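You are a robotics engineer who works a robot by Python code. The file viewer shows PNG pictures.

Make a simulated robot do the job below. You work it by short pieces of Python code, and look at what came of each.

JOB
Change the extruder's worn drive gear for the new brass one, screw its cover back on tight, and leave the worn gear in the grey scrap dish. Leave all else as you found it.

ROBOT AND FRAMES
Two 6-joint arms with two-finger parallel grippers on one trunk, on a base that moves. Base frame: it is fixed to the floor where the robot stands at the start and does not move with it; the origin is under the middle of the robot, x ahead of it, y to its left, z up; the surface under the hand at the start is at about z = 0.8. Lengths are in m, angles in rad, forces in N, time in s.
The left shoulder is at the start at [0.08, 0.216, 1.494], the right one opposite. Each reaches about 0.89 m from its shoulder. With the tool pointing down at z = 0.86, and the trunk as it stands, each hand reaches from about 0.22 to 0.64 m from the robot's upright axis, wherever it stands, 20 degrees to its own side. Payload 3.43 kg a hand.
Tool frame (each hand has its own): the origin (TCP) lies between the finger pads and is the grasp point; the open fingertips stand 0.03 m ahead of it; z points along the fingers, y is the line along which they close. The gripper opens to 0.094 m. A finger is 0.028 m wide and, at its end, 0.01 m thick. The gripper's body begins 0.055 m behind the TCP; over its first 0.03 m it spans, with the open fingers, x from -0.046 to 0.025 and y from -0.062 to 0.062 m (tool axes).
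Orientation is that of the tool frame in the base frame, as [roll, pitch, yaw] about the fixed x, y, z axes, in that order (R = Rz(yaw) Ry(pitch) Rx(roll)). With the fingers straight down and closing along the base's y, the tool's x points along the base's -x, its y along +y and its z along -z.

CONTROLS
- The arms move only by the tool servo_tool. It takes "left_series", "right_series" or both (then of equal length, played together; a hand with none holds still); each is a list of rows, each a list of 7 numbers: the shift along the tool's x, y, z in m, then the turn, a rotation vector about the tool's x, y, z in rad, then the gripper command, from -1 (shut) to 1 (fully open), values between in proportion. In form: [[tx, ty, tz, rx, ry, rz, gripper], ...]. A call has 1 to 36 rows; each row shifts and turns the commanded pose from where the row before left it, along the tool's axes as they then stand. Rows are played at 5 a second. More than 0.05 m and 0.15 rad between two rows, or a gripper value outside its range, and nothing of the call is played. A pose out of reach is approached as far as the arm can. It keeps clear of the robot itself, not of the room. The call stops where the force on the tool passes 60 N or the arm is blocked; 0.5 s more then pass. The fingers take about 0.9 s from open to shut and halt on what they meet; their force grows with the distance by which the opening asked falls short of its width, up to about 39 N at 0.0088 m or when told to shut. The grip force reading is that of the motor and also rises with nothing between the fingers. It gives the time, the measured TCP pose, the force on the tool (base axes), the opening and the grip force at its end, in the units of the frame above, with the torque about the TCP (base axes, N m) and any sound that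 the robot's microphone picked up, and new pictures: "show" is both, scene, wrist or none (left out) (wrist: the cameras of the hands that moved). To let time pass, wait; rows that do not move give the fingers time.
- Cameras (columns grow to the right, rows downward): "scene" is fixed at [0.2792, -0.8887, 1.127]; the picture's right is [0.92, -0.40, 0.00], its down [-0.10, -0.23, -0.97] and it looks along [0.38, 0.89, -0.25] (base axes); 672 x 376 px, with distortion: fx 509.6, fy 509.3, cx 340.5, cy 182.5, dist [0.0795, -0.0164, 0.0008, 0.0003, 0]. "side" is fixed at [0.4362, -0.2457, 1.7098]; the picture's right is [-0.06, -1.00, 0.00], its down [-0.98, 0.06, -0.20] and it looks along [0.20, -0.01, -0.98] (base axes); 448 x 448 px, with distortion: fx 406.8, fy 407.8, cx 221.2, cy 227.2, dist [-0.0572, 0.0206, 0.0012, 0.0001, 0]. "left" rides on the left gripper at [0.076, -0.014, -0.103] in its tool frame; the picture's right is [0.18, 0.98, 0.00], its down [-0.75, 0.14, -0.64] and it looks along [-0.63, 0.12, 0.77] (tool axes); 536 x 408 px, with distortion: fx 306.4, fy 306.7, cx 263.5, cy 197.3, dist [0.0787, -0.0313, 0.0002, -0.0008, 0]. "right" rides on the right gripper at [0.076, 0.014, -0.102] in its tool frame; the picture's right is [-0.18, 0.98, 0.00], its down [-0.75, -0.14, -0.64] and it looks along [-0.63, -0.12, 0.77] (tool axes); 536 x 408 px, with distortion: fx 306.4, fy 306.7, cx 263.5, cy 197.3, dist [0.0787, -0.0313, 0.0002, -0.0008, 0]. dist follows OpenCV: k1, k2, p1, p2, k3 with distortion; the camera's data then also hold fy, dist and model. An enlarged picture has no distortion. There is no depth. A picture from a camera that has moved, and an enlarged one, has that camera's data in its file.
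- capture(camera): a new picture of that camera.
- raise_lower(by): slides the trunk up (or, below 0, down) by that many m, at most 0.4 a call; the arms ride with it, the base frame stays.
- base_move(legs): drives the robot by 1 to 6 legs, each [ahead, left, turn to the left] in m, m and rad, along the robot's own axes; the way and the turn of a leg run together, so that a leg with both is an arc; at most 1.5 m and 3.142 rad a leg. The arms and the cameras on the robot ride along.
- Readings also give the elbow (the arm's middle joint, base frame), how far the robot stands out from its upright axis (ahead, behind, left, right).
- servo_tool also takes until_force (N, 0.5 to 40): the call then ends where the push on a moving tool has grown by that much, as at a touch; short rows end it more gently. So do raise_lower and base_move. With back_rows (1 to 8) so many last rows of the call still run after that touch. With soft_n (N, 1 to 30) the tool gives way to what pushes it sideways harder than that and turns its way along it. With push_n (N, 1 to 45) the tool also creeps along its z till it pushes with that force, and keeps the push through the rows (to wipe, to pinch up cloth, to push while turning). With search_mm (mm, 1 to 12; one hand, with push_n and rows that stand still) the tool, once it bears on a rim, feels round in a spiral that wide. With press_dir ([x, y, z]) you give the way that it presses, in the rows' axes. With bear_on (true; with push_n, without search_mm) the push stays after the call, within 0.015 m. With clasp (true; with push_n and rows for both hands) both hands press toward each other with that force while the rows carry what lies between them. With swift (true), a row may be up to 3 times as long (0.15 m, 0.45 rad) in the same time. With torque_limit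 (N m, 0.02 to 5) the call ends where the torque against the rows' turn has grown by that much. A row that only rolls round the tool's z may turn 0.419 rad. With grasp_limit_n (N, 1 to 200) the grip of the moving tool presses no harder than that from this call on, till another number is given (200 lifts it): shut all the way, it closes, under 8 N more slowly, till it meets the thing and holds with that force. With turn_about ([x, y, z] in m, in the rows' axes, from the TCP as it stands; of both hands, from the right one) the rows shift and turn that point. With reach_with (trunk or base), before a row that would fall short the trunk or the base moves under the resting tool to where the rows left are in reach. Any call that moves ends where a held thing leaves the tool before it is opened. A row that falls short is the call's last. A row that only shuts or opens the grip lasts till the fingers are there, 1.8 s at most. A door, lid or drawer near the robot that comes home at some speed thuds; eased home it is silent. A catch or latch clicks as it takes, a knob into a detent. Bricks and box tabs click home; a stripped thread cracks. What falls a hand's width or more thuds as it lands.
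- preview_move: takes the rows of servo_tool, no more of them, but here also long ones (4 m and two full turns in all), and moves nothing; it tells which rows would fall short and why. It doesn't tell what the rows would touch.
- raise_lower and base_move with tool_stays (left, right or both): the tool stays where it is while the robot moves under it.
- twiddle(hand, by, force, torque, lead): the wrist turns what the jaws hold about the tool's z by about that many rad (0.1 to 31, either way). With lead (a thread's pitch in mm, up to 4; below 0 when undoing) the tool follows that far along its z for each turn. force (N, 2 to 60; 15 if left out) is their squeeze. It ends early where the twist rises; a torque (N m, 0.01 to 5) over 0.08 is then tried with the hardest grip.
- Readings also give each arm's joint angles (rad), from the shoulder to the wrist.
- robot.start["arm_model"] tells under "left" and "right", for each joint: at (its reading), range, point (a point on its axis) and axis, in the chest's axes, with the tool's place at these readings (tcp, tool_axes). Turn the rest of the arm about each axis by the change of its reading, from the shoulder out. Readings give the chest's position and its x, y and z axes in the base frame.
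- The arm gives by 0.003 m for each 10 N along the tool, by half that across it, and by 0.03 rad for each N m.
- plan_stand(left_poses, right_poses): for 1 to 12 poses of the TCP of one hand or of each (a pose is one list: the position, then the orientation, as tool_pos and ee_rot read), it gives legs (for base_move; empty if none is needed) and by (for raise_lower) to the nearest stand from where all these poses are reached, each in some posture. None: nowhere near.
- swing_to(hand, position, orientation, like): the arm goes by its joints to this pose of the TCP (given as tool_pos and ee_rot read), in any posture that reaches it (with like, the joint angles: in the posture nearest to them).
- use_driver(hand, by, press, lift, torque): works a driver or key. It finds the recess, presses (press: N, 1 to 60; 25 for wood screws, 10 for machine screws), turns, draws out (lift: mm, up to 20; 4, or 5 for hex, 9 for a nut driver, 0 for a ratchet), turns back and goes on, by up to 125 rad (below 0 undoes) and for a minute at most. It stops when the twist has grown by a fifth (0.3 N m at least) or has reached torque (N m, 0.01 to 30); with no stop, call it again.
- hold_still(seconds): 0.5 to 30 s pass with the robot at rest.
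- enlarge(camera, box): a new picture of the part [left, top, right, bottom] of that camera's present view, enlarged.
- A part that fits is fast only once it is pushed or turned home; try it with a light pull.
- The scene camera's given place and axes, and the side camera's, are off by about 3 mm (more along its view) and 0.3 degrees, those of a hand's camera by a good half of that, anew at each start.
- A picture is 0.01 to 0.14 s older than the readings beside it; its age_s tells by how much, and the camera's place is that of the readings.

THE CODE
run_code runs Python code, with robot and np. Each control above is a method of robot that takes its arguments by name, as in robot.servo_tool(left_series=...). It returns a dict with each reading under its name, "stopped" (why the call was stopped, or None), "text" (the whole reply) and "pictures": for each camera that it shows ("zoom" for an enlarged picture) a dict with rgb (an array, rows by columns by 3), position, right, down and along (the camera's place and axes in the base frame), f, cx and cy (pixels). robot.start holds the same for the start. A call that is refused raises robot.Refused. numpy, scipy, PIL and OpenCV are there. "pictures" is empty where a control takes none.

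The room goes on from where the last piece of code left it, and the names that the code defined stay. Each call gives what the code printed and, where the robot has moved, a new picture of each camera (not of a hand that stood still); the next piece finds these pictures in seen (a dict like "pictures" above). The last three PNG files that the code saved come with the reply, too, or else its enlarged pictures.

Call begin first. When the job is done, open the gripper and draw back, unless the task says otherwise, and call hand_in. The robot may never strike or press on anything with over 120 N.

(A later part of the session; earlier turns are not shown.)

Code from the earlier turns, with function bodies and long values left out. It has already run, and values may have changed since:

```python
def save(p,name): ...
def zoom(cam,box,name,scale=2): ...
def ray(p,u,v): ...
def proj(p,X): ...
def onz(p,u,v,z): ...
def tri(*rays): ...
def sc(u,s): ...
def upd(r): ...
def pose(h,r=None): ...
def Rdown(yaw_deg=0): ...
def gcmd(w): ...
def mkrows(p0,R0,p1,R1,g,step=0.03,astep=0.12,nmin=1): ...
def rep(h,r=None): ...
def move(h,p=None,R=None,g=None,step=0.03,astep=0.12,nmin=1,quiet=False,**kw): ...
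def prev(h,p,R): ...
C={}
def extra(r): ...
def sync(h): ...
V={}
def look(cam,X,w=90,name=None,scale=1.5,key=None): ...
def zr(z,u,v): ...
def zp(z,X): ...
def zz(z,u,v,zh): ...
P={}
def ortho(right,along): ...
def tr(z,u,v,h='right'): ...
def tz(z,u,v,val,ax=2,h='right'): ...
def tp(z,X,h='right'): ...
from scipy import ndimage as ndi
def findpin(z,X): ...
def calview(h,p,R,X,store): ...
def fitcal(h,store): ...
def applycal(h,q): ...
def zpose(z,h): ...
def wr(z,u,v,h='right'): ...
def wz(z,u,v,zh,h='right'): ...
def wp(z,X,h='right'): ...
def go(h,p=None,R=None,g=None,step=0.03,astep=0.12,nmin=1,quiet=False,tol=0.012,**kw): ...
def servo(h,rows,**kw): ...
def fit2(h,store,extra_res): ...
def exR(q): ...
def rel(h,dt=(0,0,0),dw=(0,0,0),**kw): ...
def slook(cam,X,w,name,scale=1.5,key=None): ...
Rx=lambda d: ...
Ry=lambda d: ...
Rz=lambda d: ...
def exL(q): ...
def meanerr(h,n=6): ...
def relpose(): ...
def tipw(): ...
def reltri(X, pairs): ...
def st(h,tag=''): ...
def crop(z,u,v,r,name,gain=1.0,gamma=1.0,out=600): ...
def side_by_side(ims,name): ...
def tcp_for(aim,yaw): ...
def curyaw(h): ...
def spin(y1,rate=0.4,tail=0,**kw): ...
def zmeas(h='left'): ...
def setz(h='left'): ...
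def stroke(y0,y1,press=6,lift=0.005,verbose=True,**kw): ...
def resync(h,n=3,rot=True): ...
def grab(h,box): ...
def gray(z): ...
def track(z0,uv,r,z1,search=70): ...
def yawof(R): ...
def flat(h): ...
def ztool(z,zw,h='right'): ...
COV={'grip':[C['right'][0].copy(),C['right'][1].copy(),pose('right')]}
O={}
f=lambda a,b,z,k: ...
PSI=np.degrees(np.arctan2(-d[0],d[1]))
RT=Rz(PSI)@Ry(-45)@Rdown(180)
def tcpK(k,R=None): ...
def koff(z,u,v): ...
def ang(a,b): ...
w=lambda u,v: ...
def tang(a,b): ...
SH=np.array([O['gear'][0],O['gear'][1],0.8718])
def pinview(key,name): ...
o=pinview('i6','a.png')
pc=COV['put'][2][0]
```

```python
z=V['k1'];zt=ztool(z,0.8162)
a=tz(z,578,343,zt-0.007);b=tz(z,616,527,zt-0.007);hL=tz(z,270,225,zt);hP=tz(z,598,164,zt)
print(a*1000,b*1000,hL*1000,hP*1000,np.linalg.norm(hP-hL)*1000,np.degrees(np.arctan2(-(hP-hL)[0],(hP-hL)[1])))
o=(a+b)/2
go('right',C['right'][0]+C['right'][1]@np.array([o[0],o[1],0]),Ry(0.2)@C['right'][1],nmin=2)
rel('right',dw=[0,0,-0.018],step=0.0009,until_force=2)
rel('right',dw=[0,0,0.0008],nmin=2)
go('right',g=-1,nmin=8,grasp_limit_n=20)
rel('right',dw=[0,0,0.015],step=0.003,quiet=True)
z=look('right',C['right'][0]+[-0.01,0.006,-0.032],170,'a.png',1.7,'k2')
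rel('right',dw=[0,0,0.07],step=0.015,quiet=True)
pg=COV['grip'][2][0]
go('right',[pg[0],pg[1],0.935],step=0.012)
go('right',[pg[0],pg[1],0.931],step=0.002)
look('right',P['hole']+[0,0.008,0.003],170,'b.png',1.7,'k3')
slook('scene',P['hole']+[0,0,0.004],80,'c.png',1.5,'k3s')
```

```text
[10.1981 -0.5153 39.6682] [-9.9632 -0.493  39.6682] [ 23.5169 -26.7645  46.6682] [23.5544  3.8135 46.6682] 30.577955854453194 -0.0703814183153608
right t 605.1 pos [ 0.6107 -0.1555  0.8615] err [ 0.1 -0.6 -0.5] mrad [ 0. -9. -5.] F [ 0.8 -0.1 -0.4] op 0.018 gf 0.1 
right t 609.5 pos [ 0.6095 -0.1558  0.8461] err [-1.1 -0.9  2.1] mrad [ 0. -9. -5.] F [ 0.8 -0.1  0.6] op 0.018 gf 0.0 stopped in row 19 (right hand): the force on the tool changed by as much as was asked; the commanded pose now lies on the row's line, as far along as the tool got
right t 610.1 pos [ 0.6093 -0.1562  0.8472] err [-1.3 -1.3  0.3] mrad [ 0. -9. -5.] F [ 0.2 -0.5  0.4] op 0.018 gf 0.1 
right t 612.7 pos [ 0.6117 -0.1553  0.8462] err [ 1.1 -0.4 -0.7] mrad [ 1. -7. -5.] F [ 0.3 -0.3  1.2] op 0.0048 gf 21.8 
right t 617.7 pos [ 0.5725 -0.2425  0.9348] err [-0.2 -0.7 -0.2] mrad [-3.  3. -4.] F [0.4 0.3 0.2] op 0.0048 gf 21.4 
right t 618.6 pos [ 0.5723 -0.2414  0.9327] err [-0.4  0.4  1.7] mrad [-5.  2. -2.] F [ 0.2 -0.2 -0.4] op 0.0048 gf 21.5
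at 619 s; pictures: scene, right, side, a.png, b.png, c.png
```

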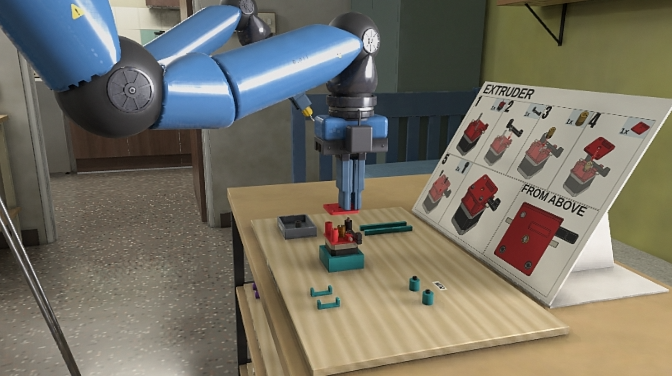

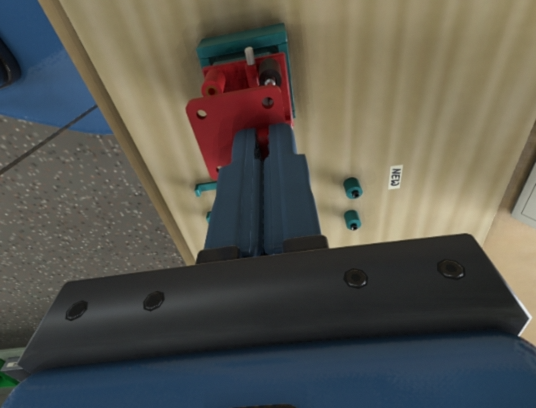

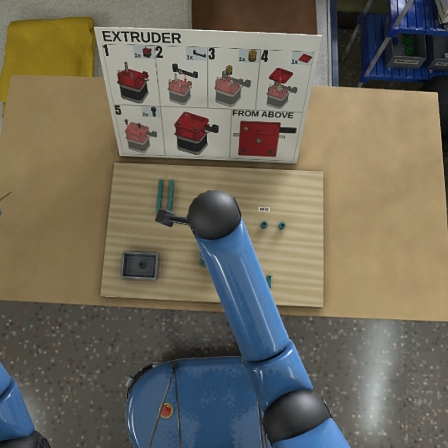

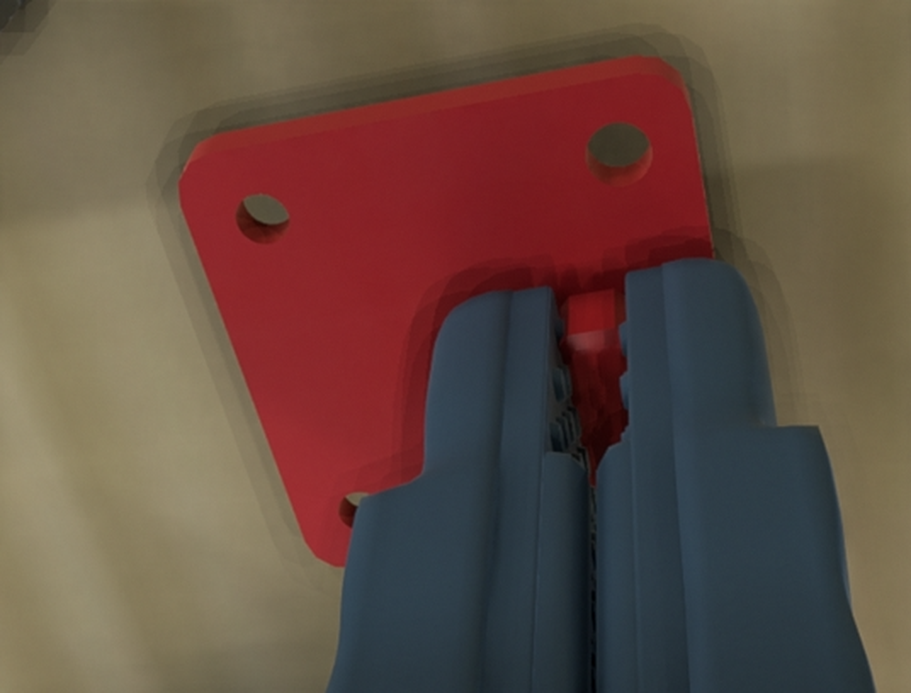

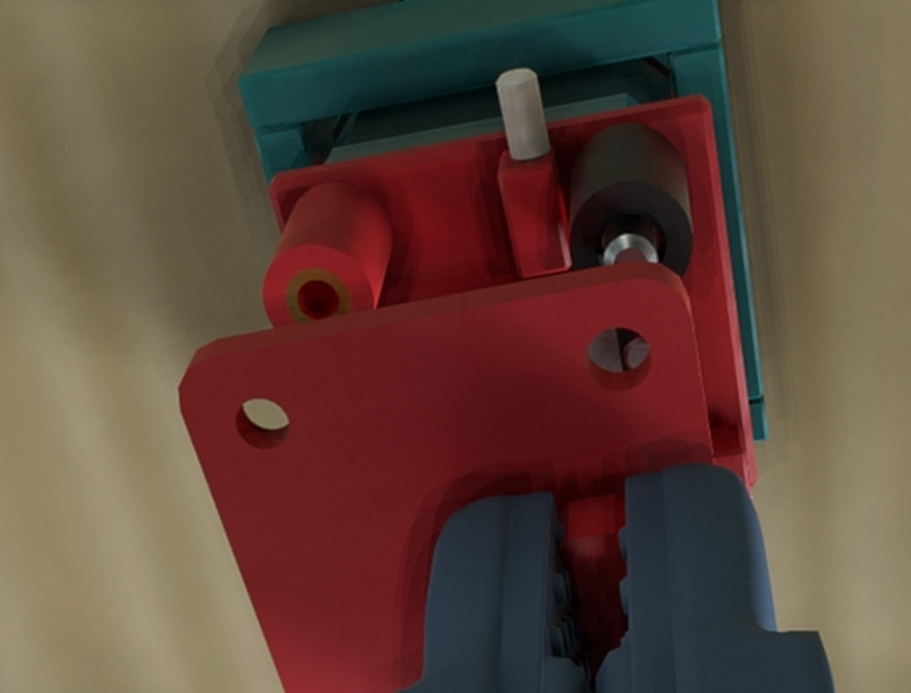

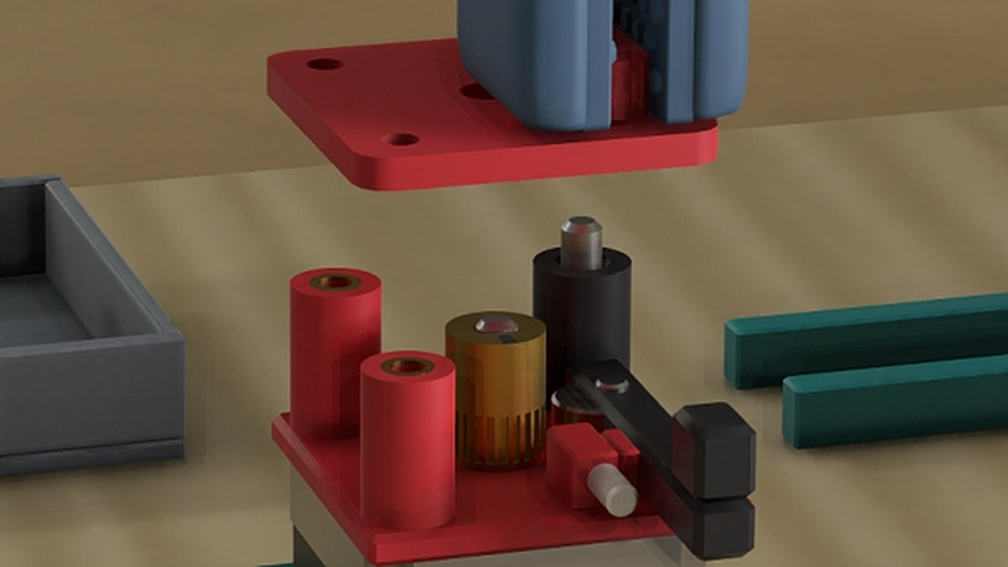

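```python
z=V['k3'];hL=tz(z,263,423,0.0303);hP=tz(z,619,358,0.0303)
iL=tz(z,319,297,ztool(z,0.8735));pn=tz(z,630,259,ztool(z,0.877))
print('holes',hL*1000,hP*1000,'targets',iL*1000,pn*1000)
a1=np.degrees(np.arctan2(-(hP-hL)[0],(hP-hL)[1]));a2=np.degrees(np.arctan2(-(pn-iL)[0],(pn-iL)[1]));print(a1,a2,np.linalg.norm((pn-iL)[:2]),np.linalg.norm(hP-hL))
T0=tz(z,520,90,ztool(z,0.859))
T2P=pn-T0;T2L=iL-T0
def coverview(key,name):
    z=look('right',P['hole']+[0,0.012,-0.003],170,name,1.7,key)
    uv,m=track(V['k3'],(sc(520,1.7),sc(90,1.7)),20,z,search=120); uv=(uv+0.5)*1.7-0.5
    T=tz(z,*uv,ztool(z,0.859)); o=T+T2P-hP; print('px',uv,round(m,2),'pin-hole',o*1000,'insert-hole',(T+T2L-hL)*1000)
    return o
o=pn-hP
rel('right',dt=[o[0],o[1],0],nmin=2)
rel('right',dw=[0,0,-(o[2]-0.004-0.0008-0.003)],step=0.002,until_force=2.5)
o=coverview('k4','a.png')
slook('scene',P['hole']+[0,0,0.0],80,'c.png',1.5,'k4s')
```

```text
holes [ 23.821  -25.6762  30.3   ] [23.9099  4.6452 30.3   ] targets [ 23.4787 -24.7133  58.863 ] [22.8063  5.7713 55.363 ]
-0.16792417201724064 1.2635706800645663 0.030492053772887714 0.03032151211158689
right t 619.3 pos [ 0.5736 -0.2436  0.9326] err [-0.1 -0.6  1.6] mrad [-3.  1. -2.] F [0.7 0.1 0.4] op 0.0048 gf 21.8 
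right t 621.5 pos [ 0.5737 -0.2434  0.9145] err [-0.  -0.4  0.8] mrad [-5.  5. -5.] F [ 0.1  0.4 -0.4] op 0.0048 gf 22.1 
px [532.031  136.3926] 0.95 pin-hole [0.7427 0.8419 6.7919] insert-hole [ 1.504   0.6787 10.2919]
at 622 s; pictures: scene, right, side, a.png, c.png
```

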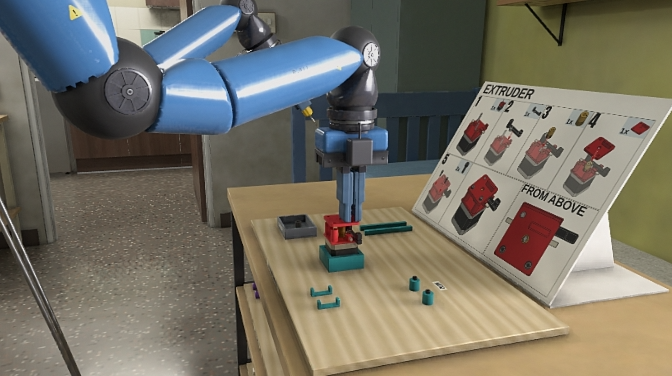

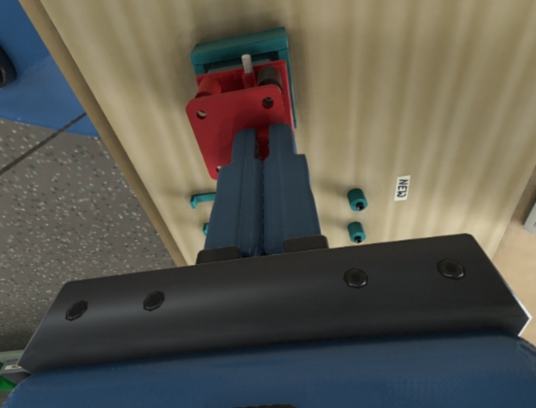

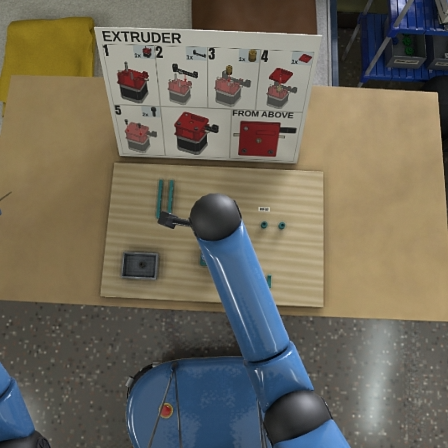

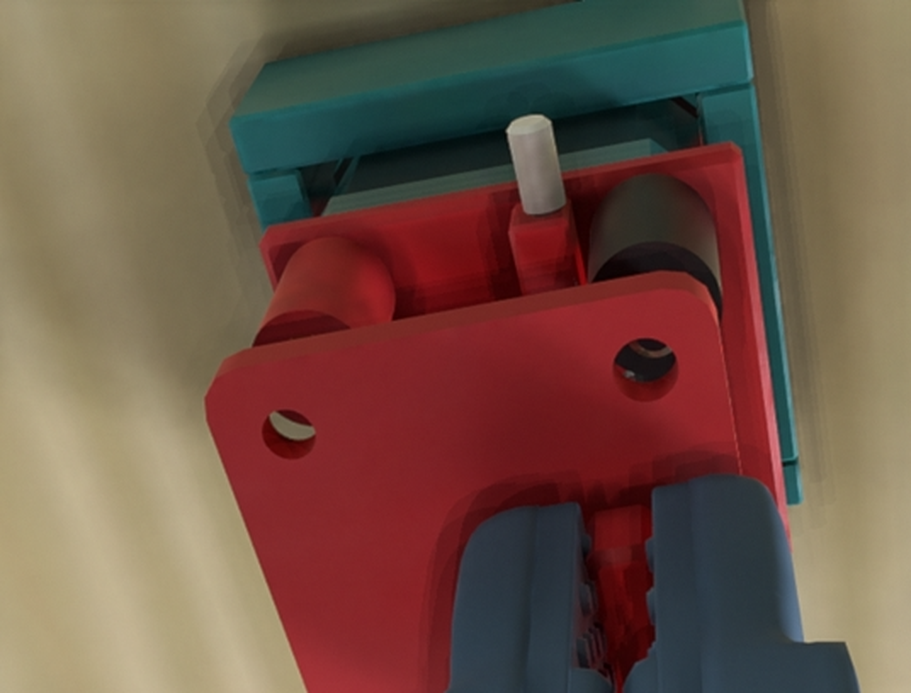

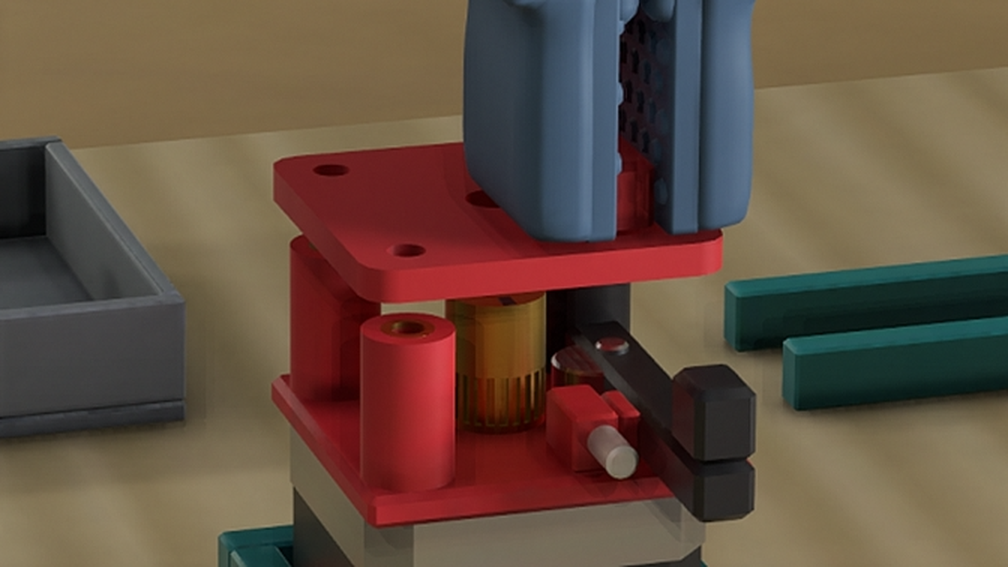

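```python
def edge_fit(z,p0,p1,half=7,n=40):
    # sub-pixel fit of the strongest edge near the segment (display pixels)
    im=np.asarray(z['rgb']).astype(float); s=z['scale']
    p0=np.array([sc(p0[0],s),sc(p0[1],s)]);p1=np.array([sc(p1[0],s),sc(p1[1],s)])
    d=(p1-p0)/np.linalg.norm(p1-p0);nn=np.array([-d[1],d[0]]);ts=np.arange(-half/s,half/s,0.1);pts=[]
    for f in np.linspace(0,1,n):
        c=p0+(p1-p0)*f;q=c[None]+ts[:,None]*nn
        prof=np.stack([ndi.map_coordinates(ndi.gaussian_filter(im[...,k],0.8),[q[:,1],q[:,0]],order=1) for k in range(3)],1)
        g=np.linalg.norm(np.gradient(ndi.gaussian_filter1d(prof,6,axis=0),axis=0),axis=1);pts.append(q[np.argmax(g)])
    pts=np.array(pts);t=(pts-p0)@d;e=(pts-p0)@nn;ok=np.ones(n,bool)
    for _ in range(3):
        k=np.polyfit(t[ok],e[ok],1);r=e-np.polyval(k,t);ok=np.abs(r)<max(0.3,2*np.std(r[ok]))
    L=np.linalg.norm(p1-p0);A=p0+nn*k[1];B=p1+nn*np.polyval(k,L)
    return (A+0.5)*s-0.5,(B+0.5)*s-0.5,np.std(r[ok])
z=V['k3']
A,B,sd=edge_fit(z,(290,170),(690,98));a=tz(z,*A,ztool(z,0.853));b=tz(z,*B,ztool(z,0.853));print('base near edge',A,B,sd,np.degrees(np.arctan2(-(b-a)[0],(b-a)[1])))
z=V['k2']
A,B,sd=edge_fit(z,(220,130),(625,57));a=tz(z,*A,0.0343);b=tz(z,*B,0.0343);print('cover near edge',A,B,sd,np.degrees(np.arctan2(-(b-a)[0],(b-a)[1])))
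A,B,sd=edge_fit(z,(184,215),(305,545));a=tz(z,*A,0.0303);b=tz(z,*B,0.0303);print('cover side edge',A,B,sd,tang(b,a))
print(yawof(pose('right')[1]),yawof(zpose(V['k3'],'right')[1]),PSI-90)
```

```text
base near edge [290.0588 170.3264] [689.5355  95.4195] 0.13070367575591818 0.5269566714379299
cover near edge [220.5041 132.7969] [624.918   56.5449] 0.0627722961442937 -0.11458020545834852
cover side edge [183.6386 215.1325] [305.8079 544.7038] 0.04537657087682321 -0.16364822994323405
-95.775204115769 -95.69044175599711 -95.66957831412996
at 622 s; pictures: none, as the robot has not moved
```

```python
def turn_about_tool(h,pt,deg,dt=(0,0,0),**kw):
    p,R=C[h];R2=Rz(deg)@R; return go(h,p+R@pt-R2@pt+R@np.array(dt),R2,nmin=2,**kw)
turn_about_tool('right',hP,-0.7,dt=[0.0007,0.0007,0])
Rm=Rz(-0.7);T2P=Rm@T2P;T2L=Rm@T2L
for i in range(4):
    o=coverview('k5','a.png')
    if np.hypot(o[0],o[1])<0.0004: break
    rel('right',dt=[o[0]*0.7,o[1]*0.7,0],nmin=2,quiet=True)
rel('right',dw=[0,0,-0.009],step=0.0004,until_force=3)
o=coverview('k6','b.png')
slook('scene',P['hole']+[0,0,0.0],80,'c.png',1.5,'k6s')
```

```text
right t 622.2 pos [ 0.5737 -0.2425  0.9136] err [-0.5 -0.2 -0.1] mrad [-3.  3.  1.] F [ 0.2  0.4 -1. ] op 0.0048 gf 21.0 
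px [516.577  125.3508] 0.96 pin-hole [-0.1457 -0.1479  6.5538] insert-hole [ 0.2431 -0.3171 10.0538]
right t 626.3 pos [ 0.5734 -0.2425  0.9086] err [-0.8 -0.2  3.9] mrad [-1.  3.  1.] F [-0.1  0.6  1.5] op 0.0048 gf 21.1 stopped in row 18 (right hand): the force on the tool changed by as much as was asked; the commanded pose now lies on the row's line, as far along as the tool got
px [537.2913 133.4203] 0.93 pin-hole [-0.1907 -0.4357  1.4118] insert-hole [ 0.1981 -0.6049  4.9118]
at 626 s; pictures: scene, right, side, a.png, b.png, c.png
```

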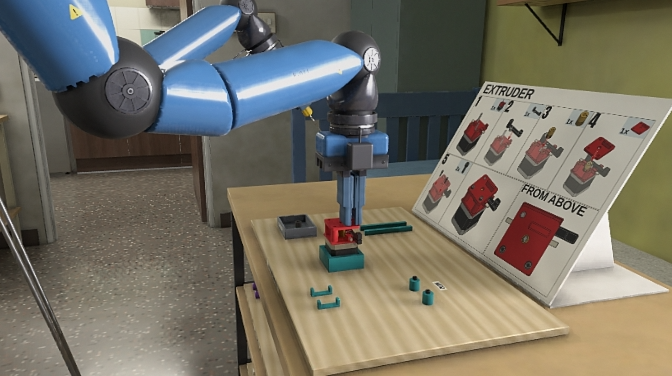

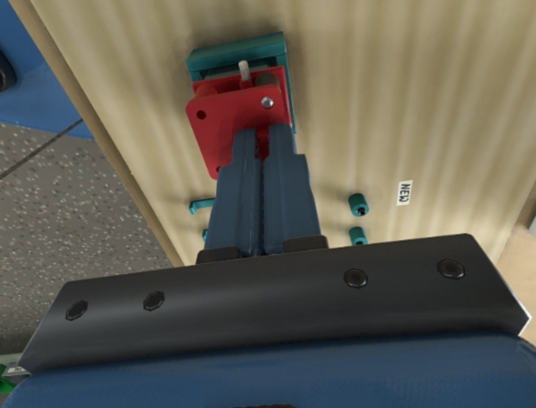

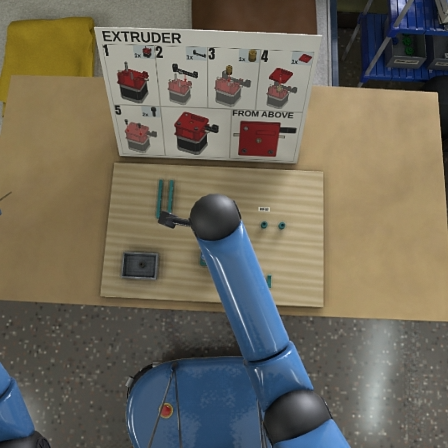

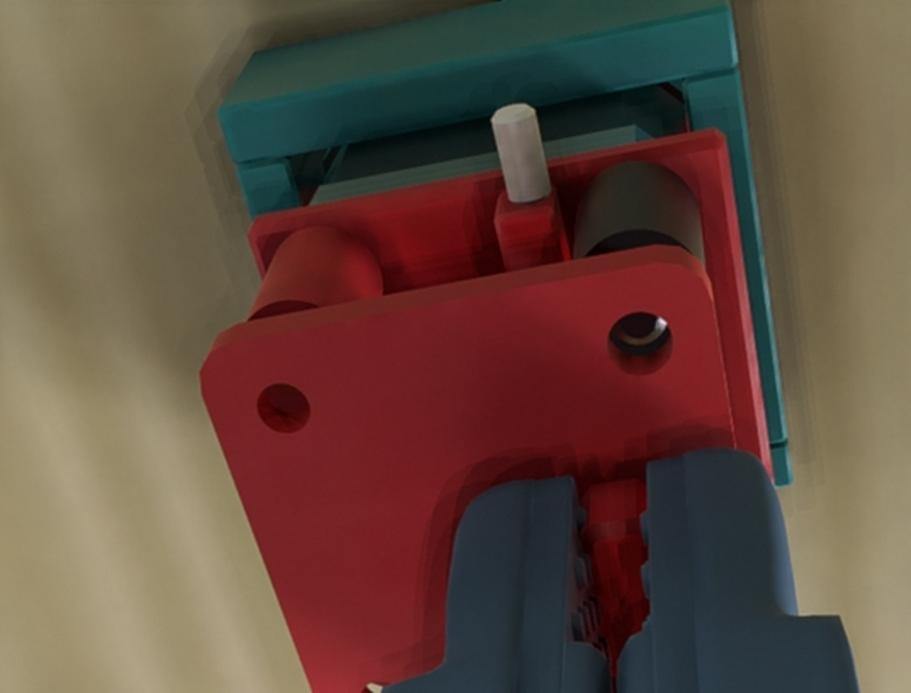

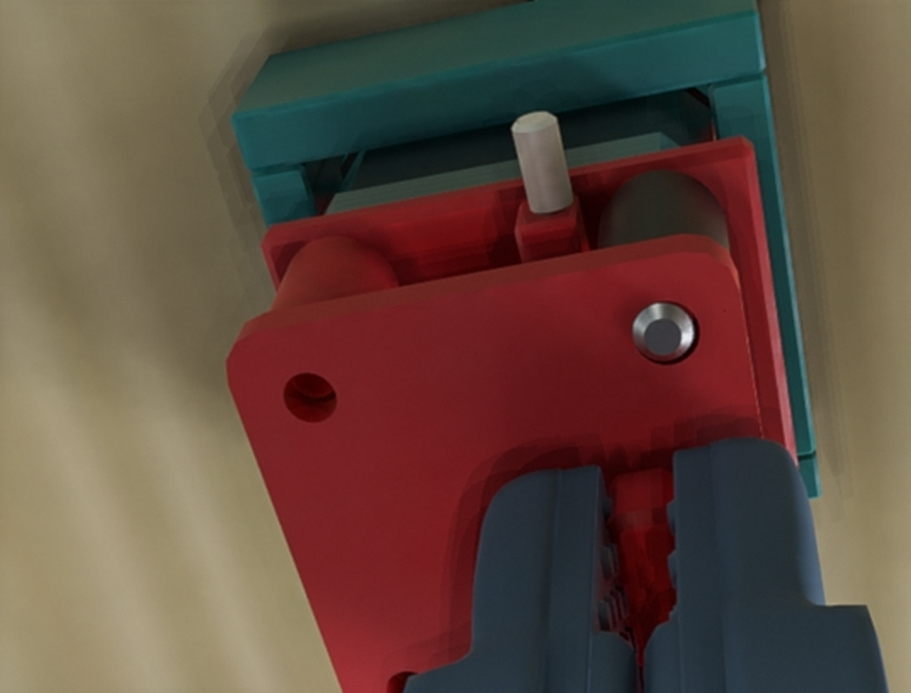

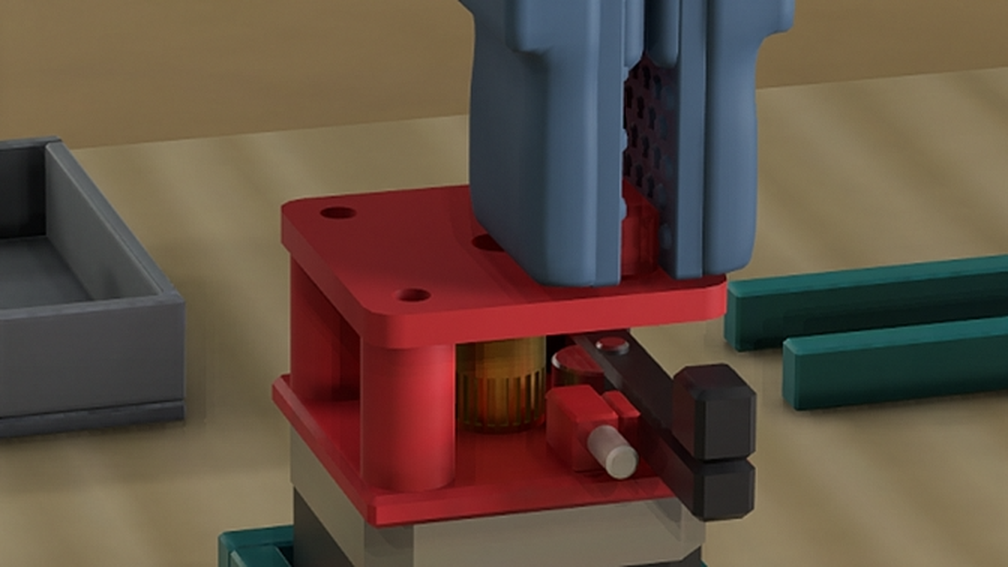

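```python
rel('right',dt=[0,-0.0004,0],nmin=2)
slook('scene',P['hole']+[0,0,0.0],80,'a.png',1.5,'k7s')
go('right',g=gcmd(0.014),nmin=6)
rel('right',dw=[0,0,0.02],step=0.003,quiet=True)
go('right',[0.56,-0.235,0.95],Rdown(0),g=1,astep=0.15,quiet=True)
go('right',[0.56,-0.235,0.95],Rdown(90),astep=0.15,quiet=True)
go('right',[0.55,-0.235,0.945],Rdown(180+PSI),astep=0.15,quiet=True)
go('right',tcpK([0.576,-0.222,0.905]),RT,astep=0.12)
look('right',(P['sL']+P['sR'])/2+[0.005,0,-0.004],130,'b.png',1.7,'k8')
slook('scene',P['hole']+[0,0,0.0],80,'c.png',1.5,'k8s')
```

```text
right t 626.9 pos [ 0.5734 -0.2425  0.9089] err [-0.4 -0.3  0.3] mrad [-1.  3.  1.] F [-0.6  0.  -0.1] op 0.0048 gf 21.6 
right t 629.0 pos [ 0.5735 -0.2423  0.9086] err [-0.3 -0.1 -0. ] mrad [-8. -5.  0.] F [ 0.1 -0.1  0.2] op 0.0138 gf 0.1 
right t 640.8 pos [ 0.5645 -0.2202  0.9369] err [-0.2  0.7  0.8] mrad [-0. -4. -3.] F [-0.2  0.2  0.5] op 0.0942 gf 0.0
at 641 s; pictures: scene, right, side, a.png, b.png, c.png
```

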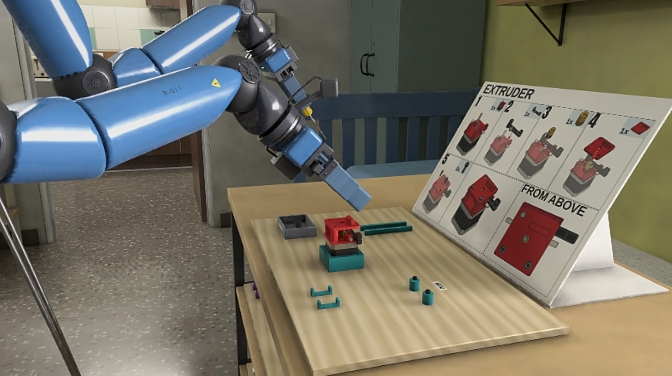

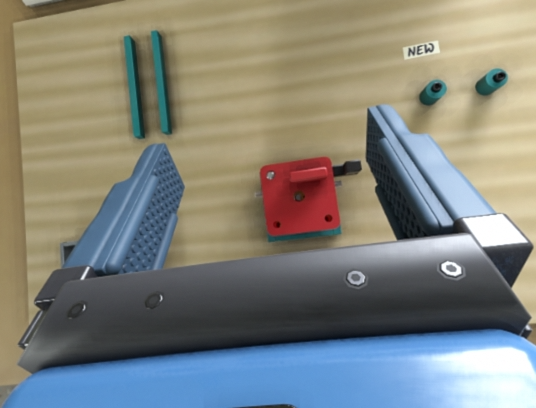

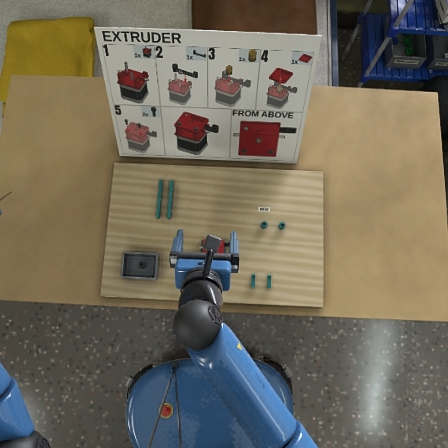

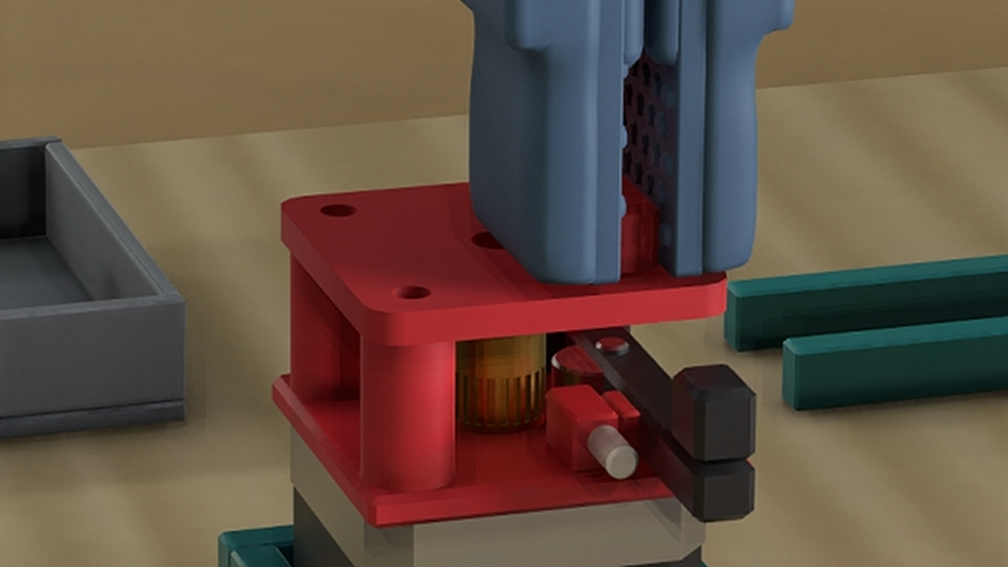

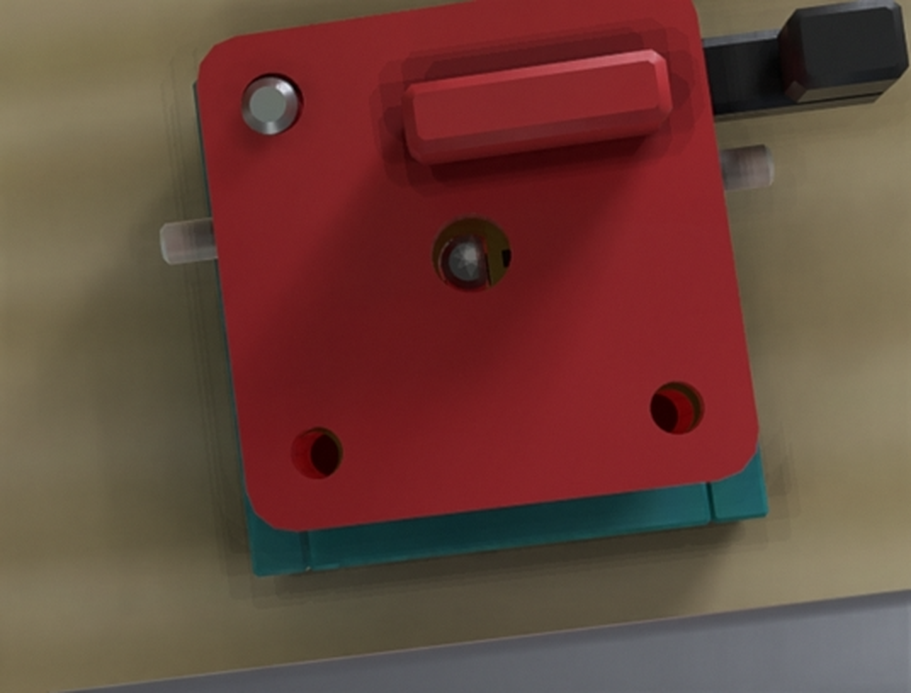

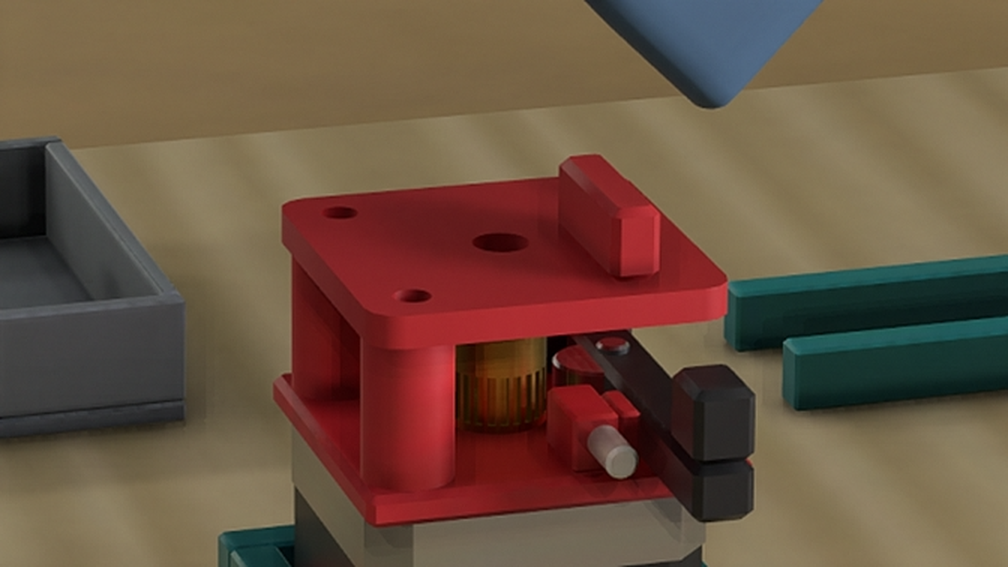

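```python
HOLE={'L':wz('k8',317,453,0.8775),'R':wz('k8',677,408,0.8775)};print(HOLE)
go('right',[0.55,-0.235,0.95],Rdown(180+PSI),astep=0.12,quiet=True)
go('right',[0.60,-0.34,0.93],Rdown(56),astep=0.15,g=gcmd(0.014),quiet=True)
go('right',[P['H2'][0],P['H2'][1],0.88],quiet=True)
go('right',[P['H2'][0],P['H2'][1],0.863],step=0.003)
look('right',P['H2']+[0,0,0.003],90,'a.png',1.7,'p1')
slook('scene',P['H2']+[0,0,0.005],70,'b.png',1.5,'p1s')
```

```text
{'L': array([ 0.5505, -0.2159,  0.8775]), 'R': array([ 0.5471, -0.2463,  0.8775])}
right t 648.3 pos [ 0.617  -0.3907  0.8644] err [-0.  -1.   1.4] mrad [-3.  1. -5.] F [ 0.4 -0.9  0.6] op 0.0142 gf 0.1
at 648 s; pictures: scene, right, side, a.png, b.png
```

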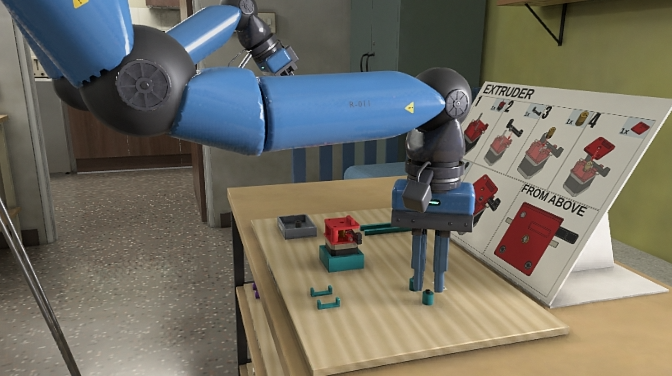

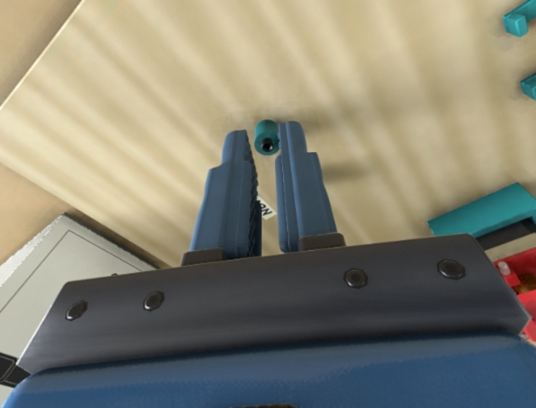

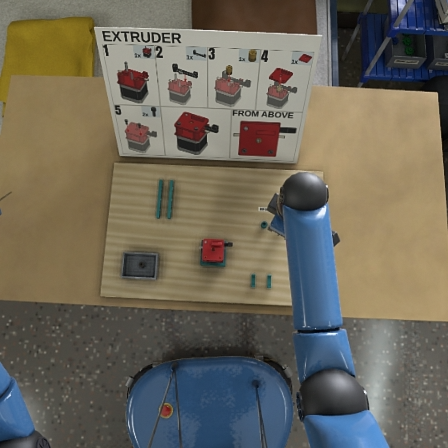

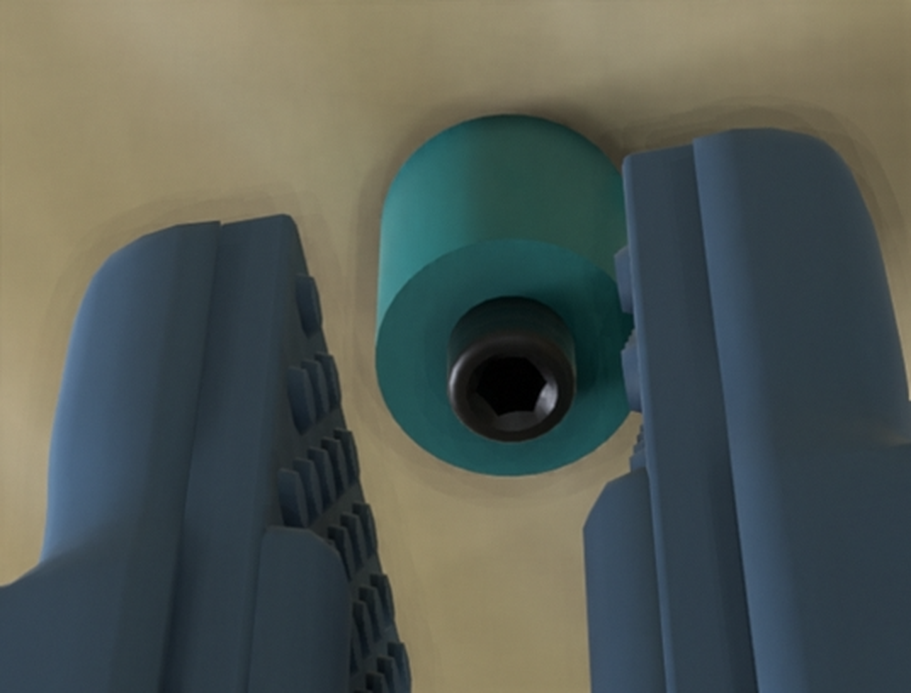

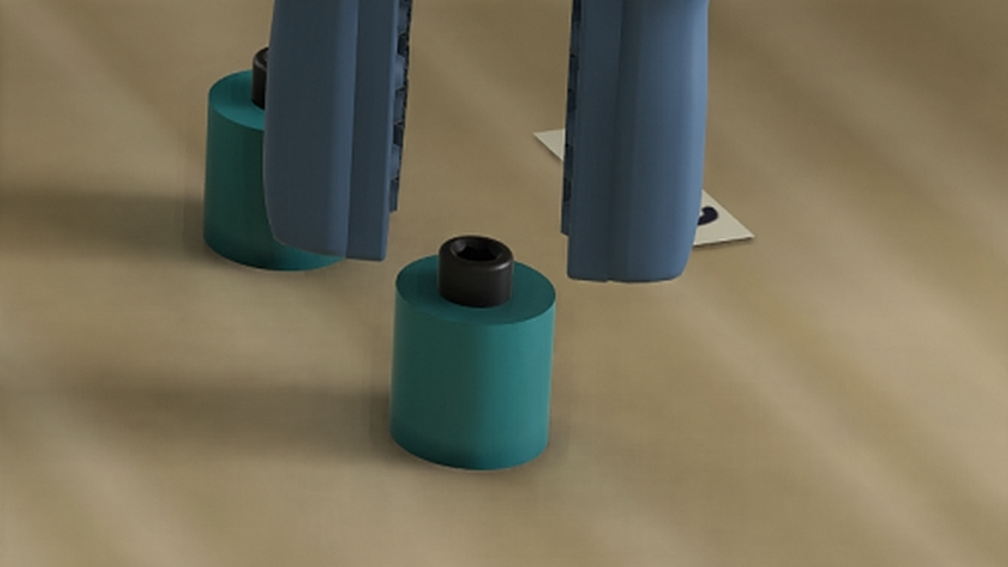

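```python
def pick_screw(key,uv,H):
    z=V[key];o=tz(z,*uv,ztool(z,0.8288));print(o*1000)
    rel('right',dt=[o[0],o[1],0],g=gcmd(0.0102),nmin=4)
    rel('right',dw=[0,0,-0.012],step=0.0007,until_force=2)
    z2=look('right',H+[0,0,0.003],90,None,1.7,key+'b')
    rel('right',dw=[0,0,0.0004],nmin=2)
    slook('scene',H+[0,0,0.005],70,'a.png',1.5)
    go('right',g=-1,nmin=8,grasp_limit_n=15)
    slook('scene',H+[0,0,0.005],70,'a.png',1.5)
    rel('right',dw=[0,0,0.016],step=0.001,until_force=4)
    p=pose('right')[0]
    look('right',p+[0,0,-0.032],90,'b.png',1.7,key+'c')
    slook('scene',H+[0,0,0.010],70,'c.png',1.5,key+'s2')
pick_screw('p1',(512,387),P['H2'])
```

```text
[-0.3726  0.2902 34.9564]
right t 649.3 pos [ 0.6166 -0.3907  0.8646] err [-0.4 -1.5  1.6] mrad [-3.  1. -5.] F [-0.7  0.4  0.2] op 0.0099 gf 0.0 
right t 652.9 pos [ 0.6169 -0.3903  0.8554] err [-0.1 -1.1  4.4] mrad [-3.  1. -5.] F [-0.7  0.2  0. ] op 0.0099 gf 0.0 stopped in row 15 (right hand): the force on the tool changed by as much as was asked; the commanded pose now lies on the row's line, as far along as the tool got
right t 653.4 pos [ 0.6157 -0.3895  0.8558] err [-1.3 -0.3  0. ] mrad [-3.  1. -5.] F [-0.9  0.   0. ] op 0.0099 gf 0.1 
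right t 656.0 pos [ 0.6162 -0.3895  0.856 ] err [-0.8 -0.3  0.2] mrad [-1.  2. -7.] F [ 0.   0.8 -0.2] op 0.0061 gf 14.2 
right t 659.7 pos [ 0.6175 -0.3902  0.8726] err [ 0.5 -1.   0.8] mrad [-1.  2. -7.] F [-0.8  0.7 -0.2] op 0.0061 gf 14.1
at 660 s; pictures: scene, right, side, a.png, b.png, c.png
```

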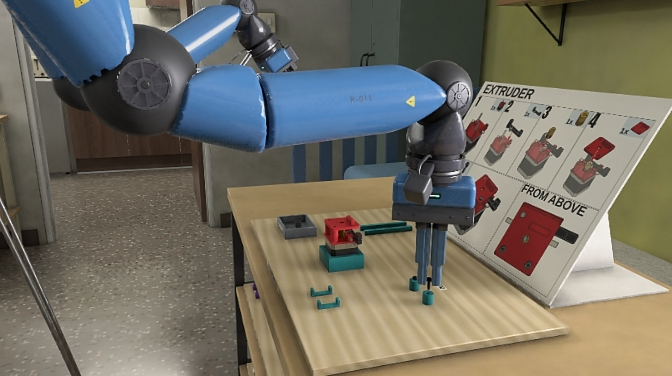

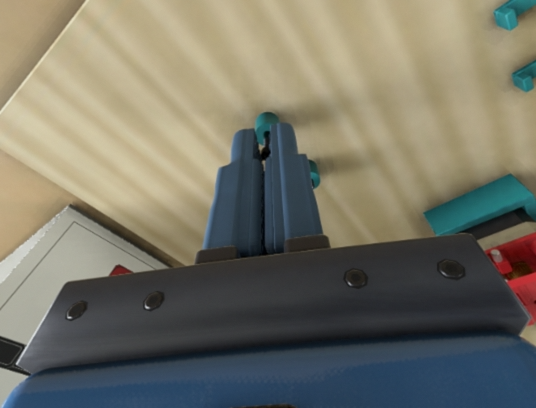

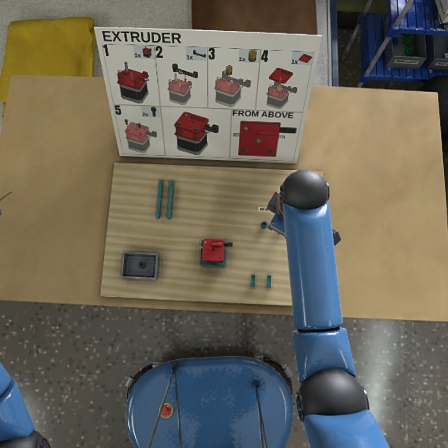

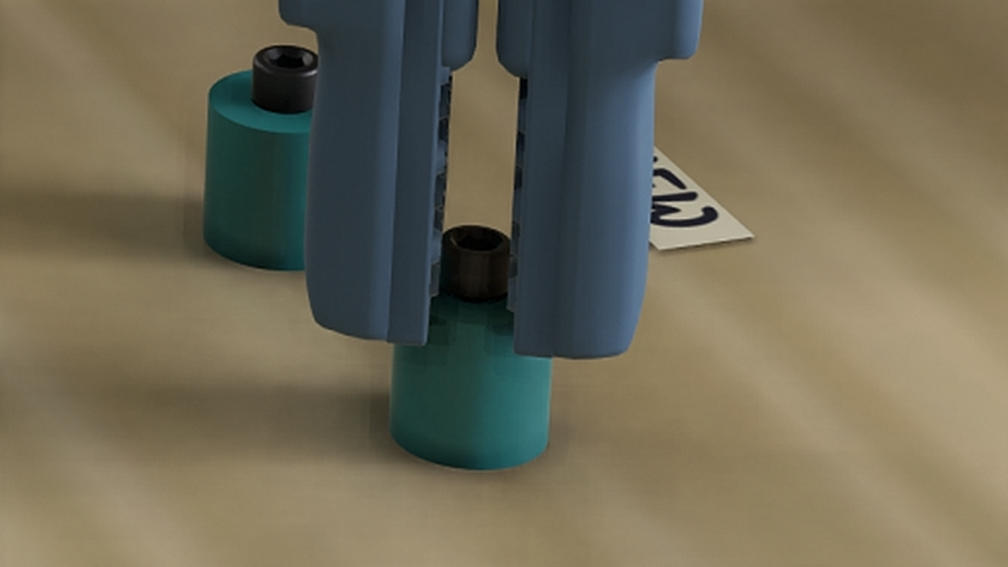

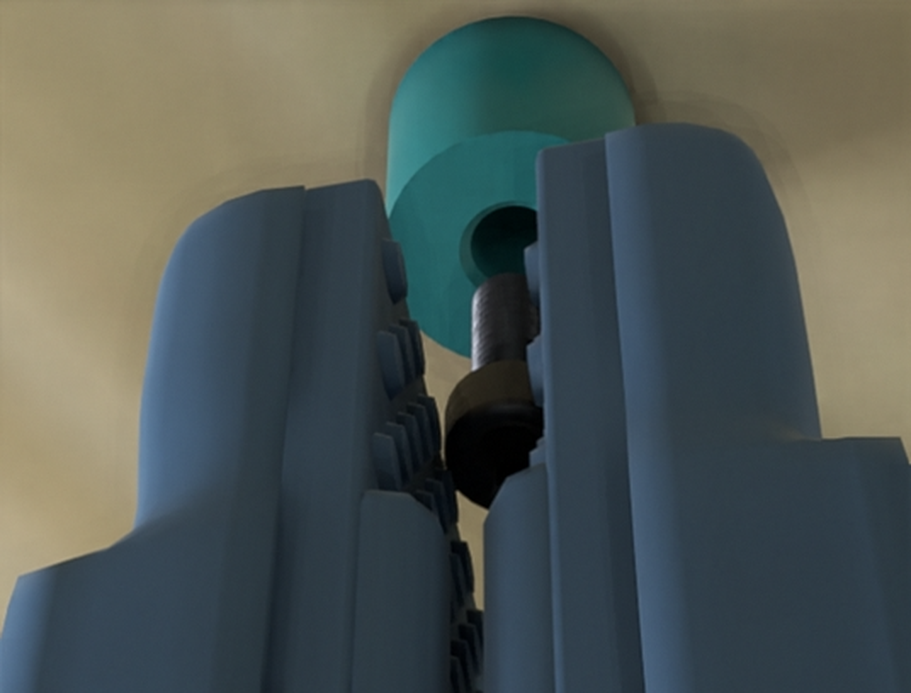

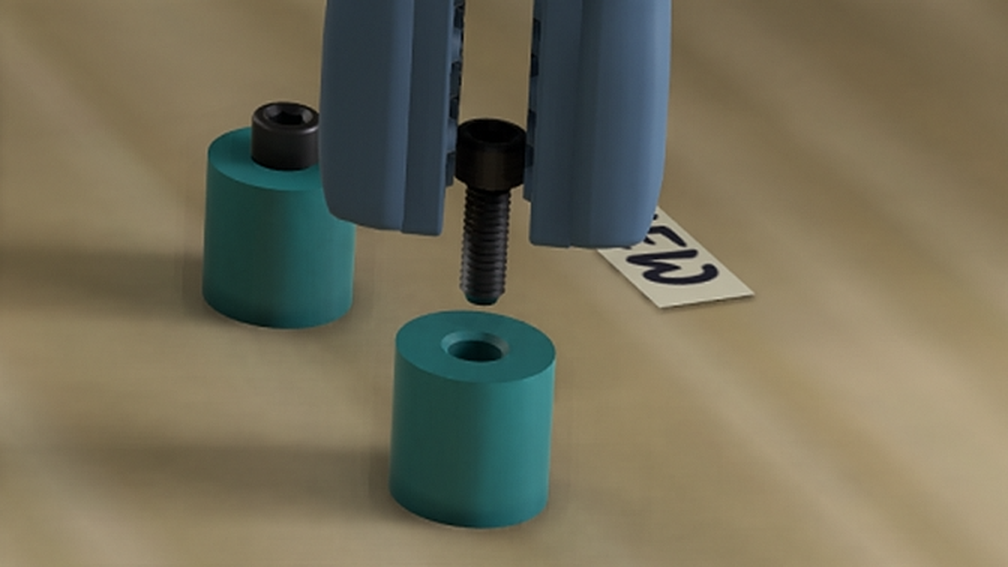

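```python
z=V['p1c'];print(tz(z,506,454,0.0256)*1000,tz(z,504,300,0.0412)*1000)
ST=tz(z,504,300,0.0412)
rel('right',dw=[0,0,0.065],step=0.02,quiet=True)
R=Rdown(67)
go('right',HOLE['R']-R@ST+[0,0,0.016],R,step=0.02)
go('right',HOLE['R']-R@ST+[0,0,0.004],step=0.002,until_force=2)
look('right',HOLE['R'],90,'a.png',1.7,'q1')
slook('scene',HOLE['R']+[0,0,0.004],56,'b.png',1.5,'q1s')
```

```text
[ 0.4567  0.0513 25.6   ] [-0.0625 -0.0053 41.2   ]
right t 663.0 pos [ 0.5468 -0.2462  0.9332] err [-0.3  0.2 -1.5] mrad [-3.  2.  1.] F [ 0.8 -0.5  0.2] op 0.0061 gf 14.0 
right t 664.9 pos [ 0.5468 -0.2462  0.9223] err [-0.3  0.2 -0.4] mrad [-2.  1.  1.] F [-1.   0.7  1. ] op 0.0061 gf 14.1
at 665 s; pictures: scene, right, side, a.png, b.png
```

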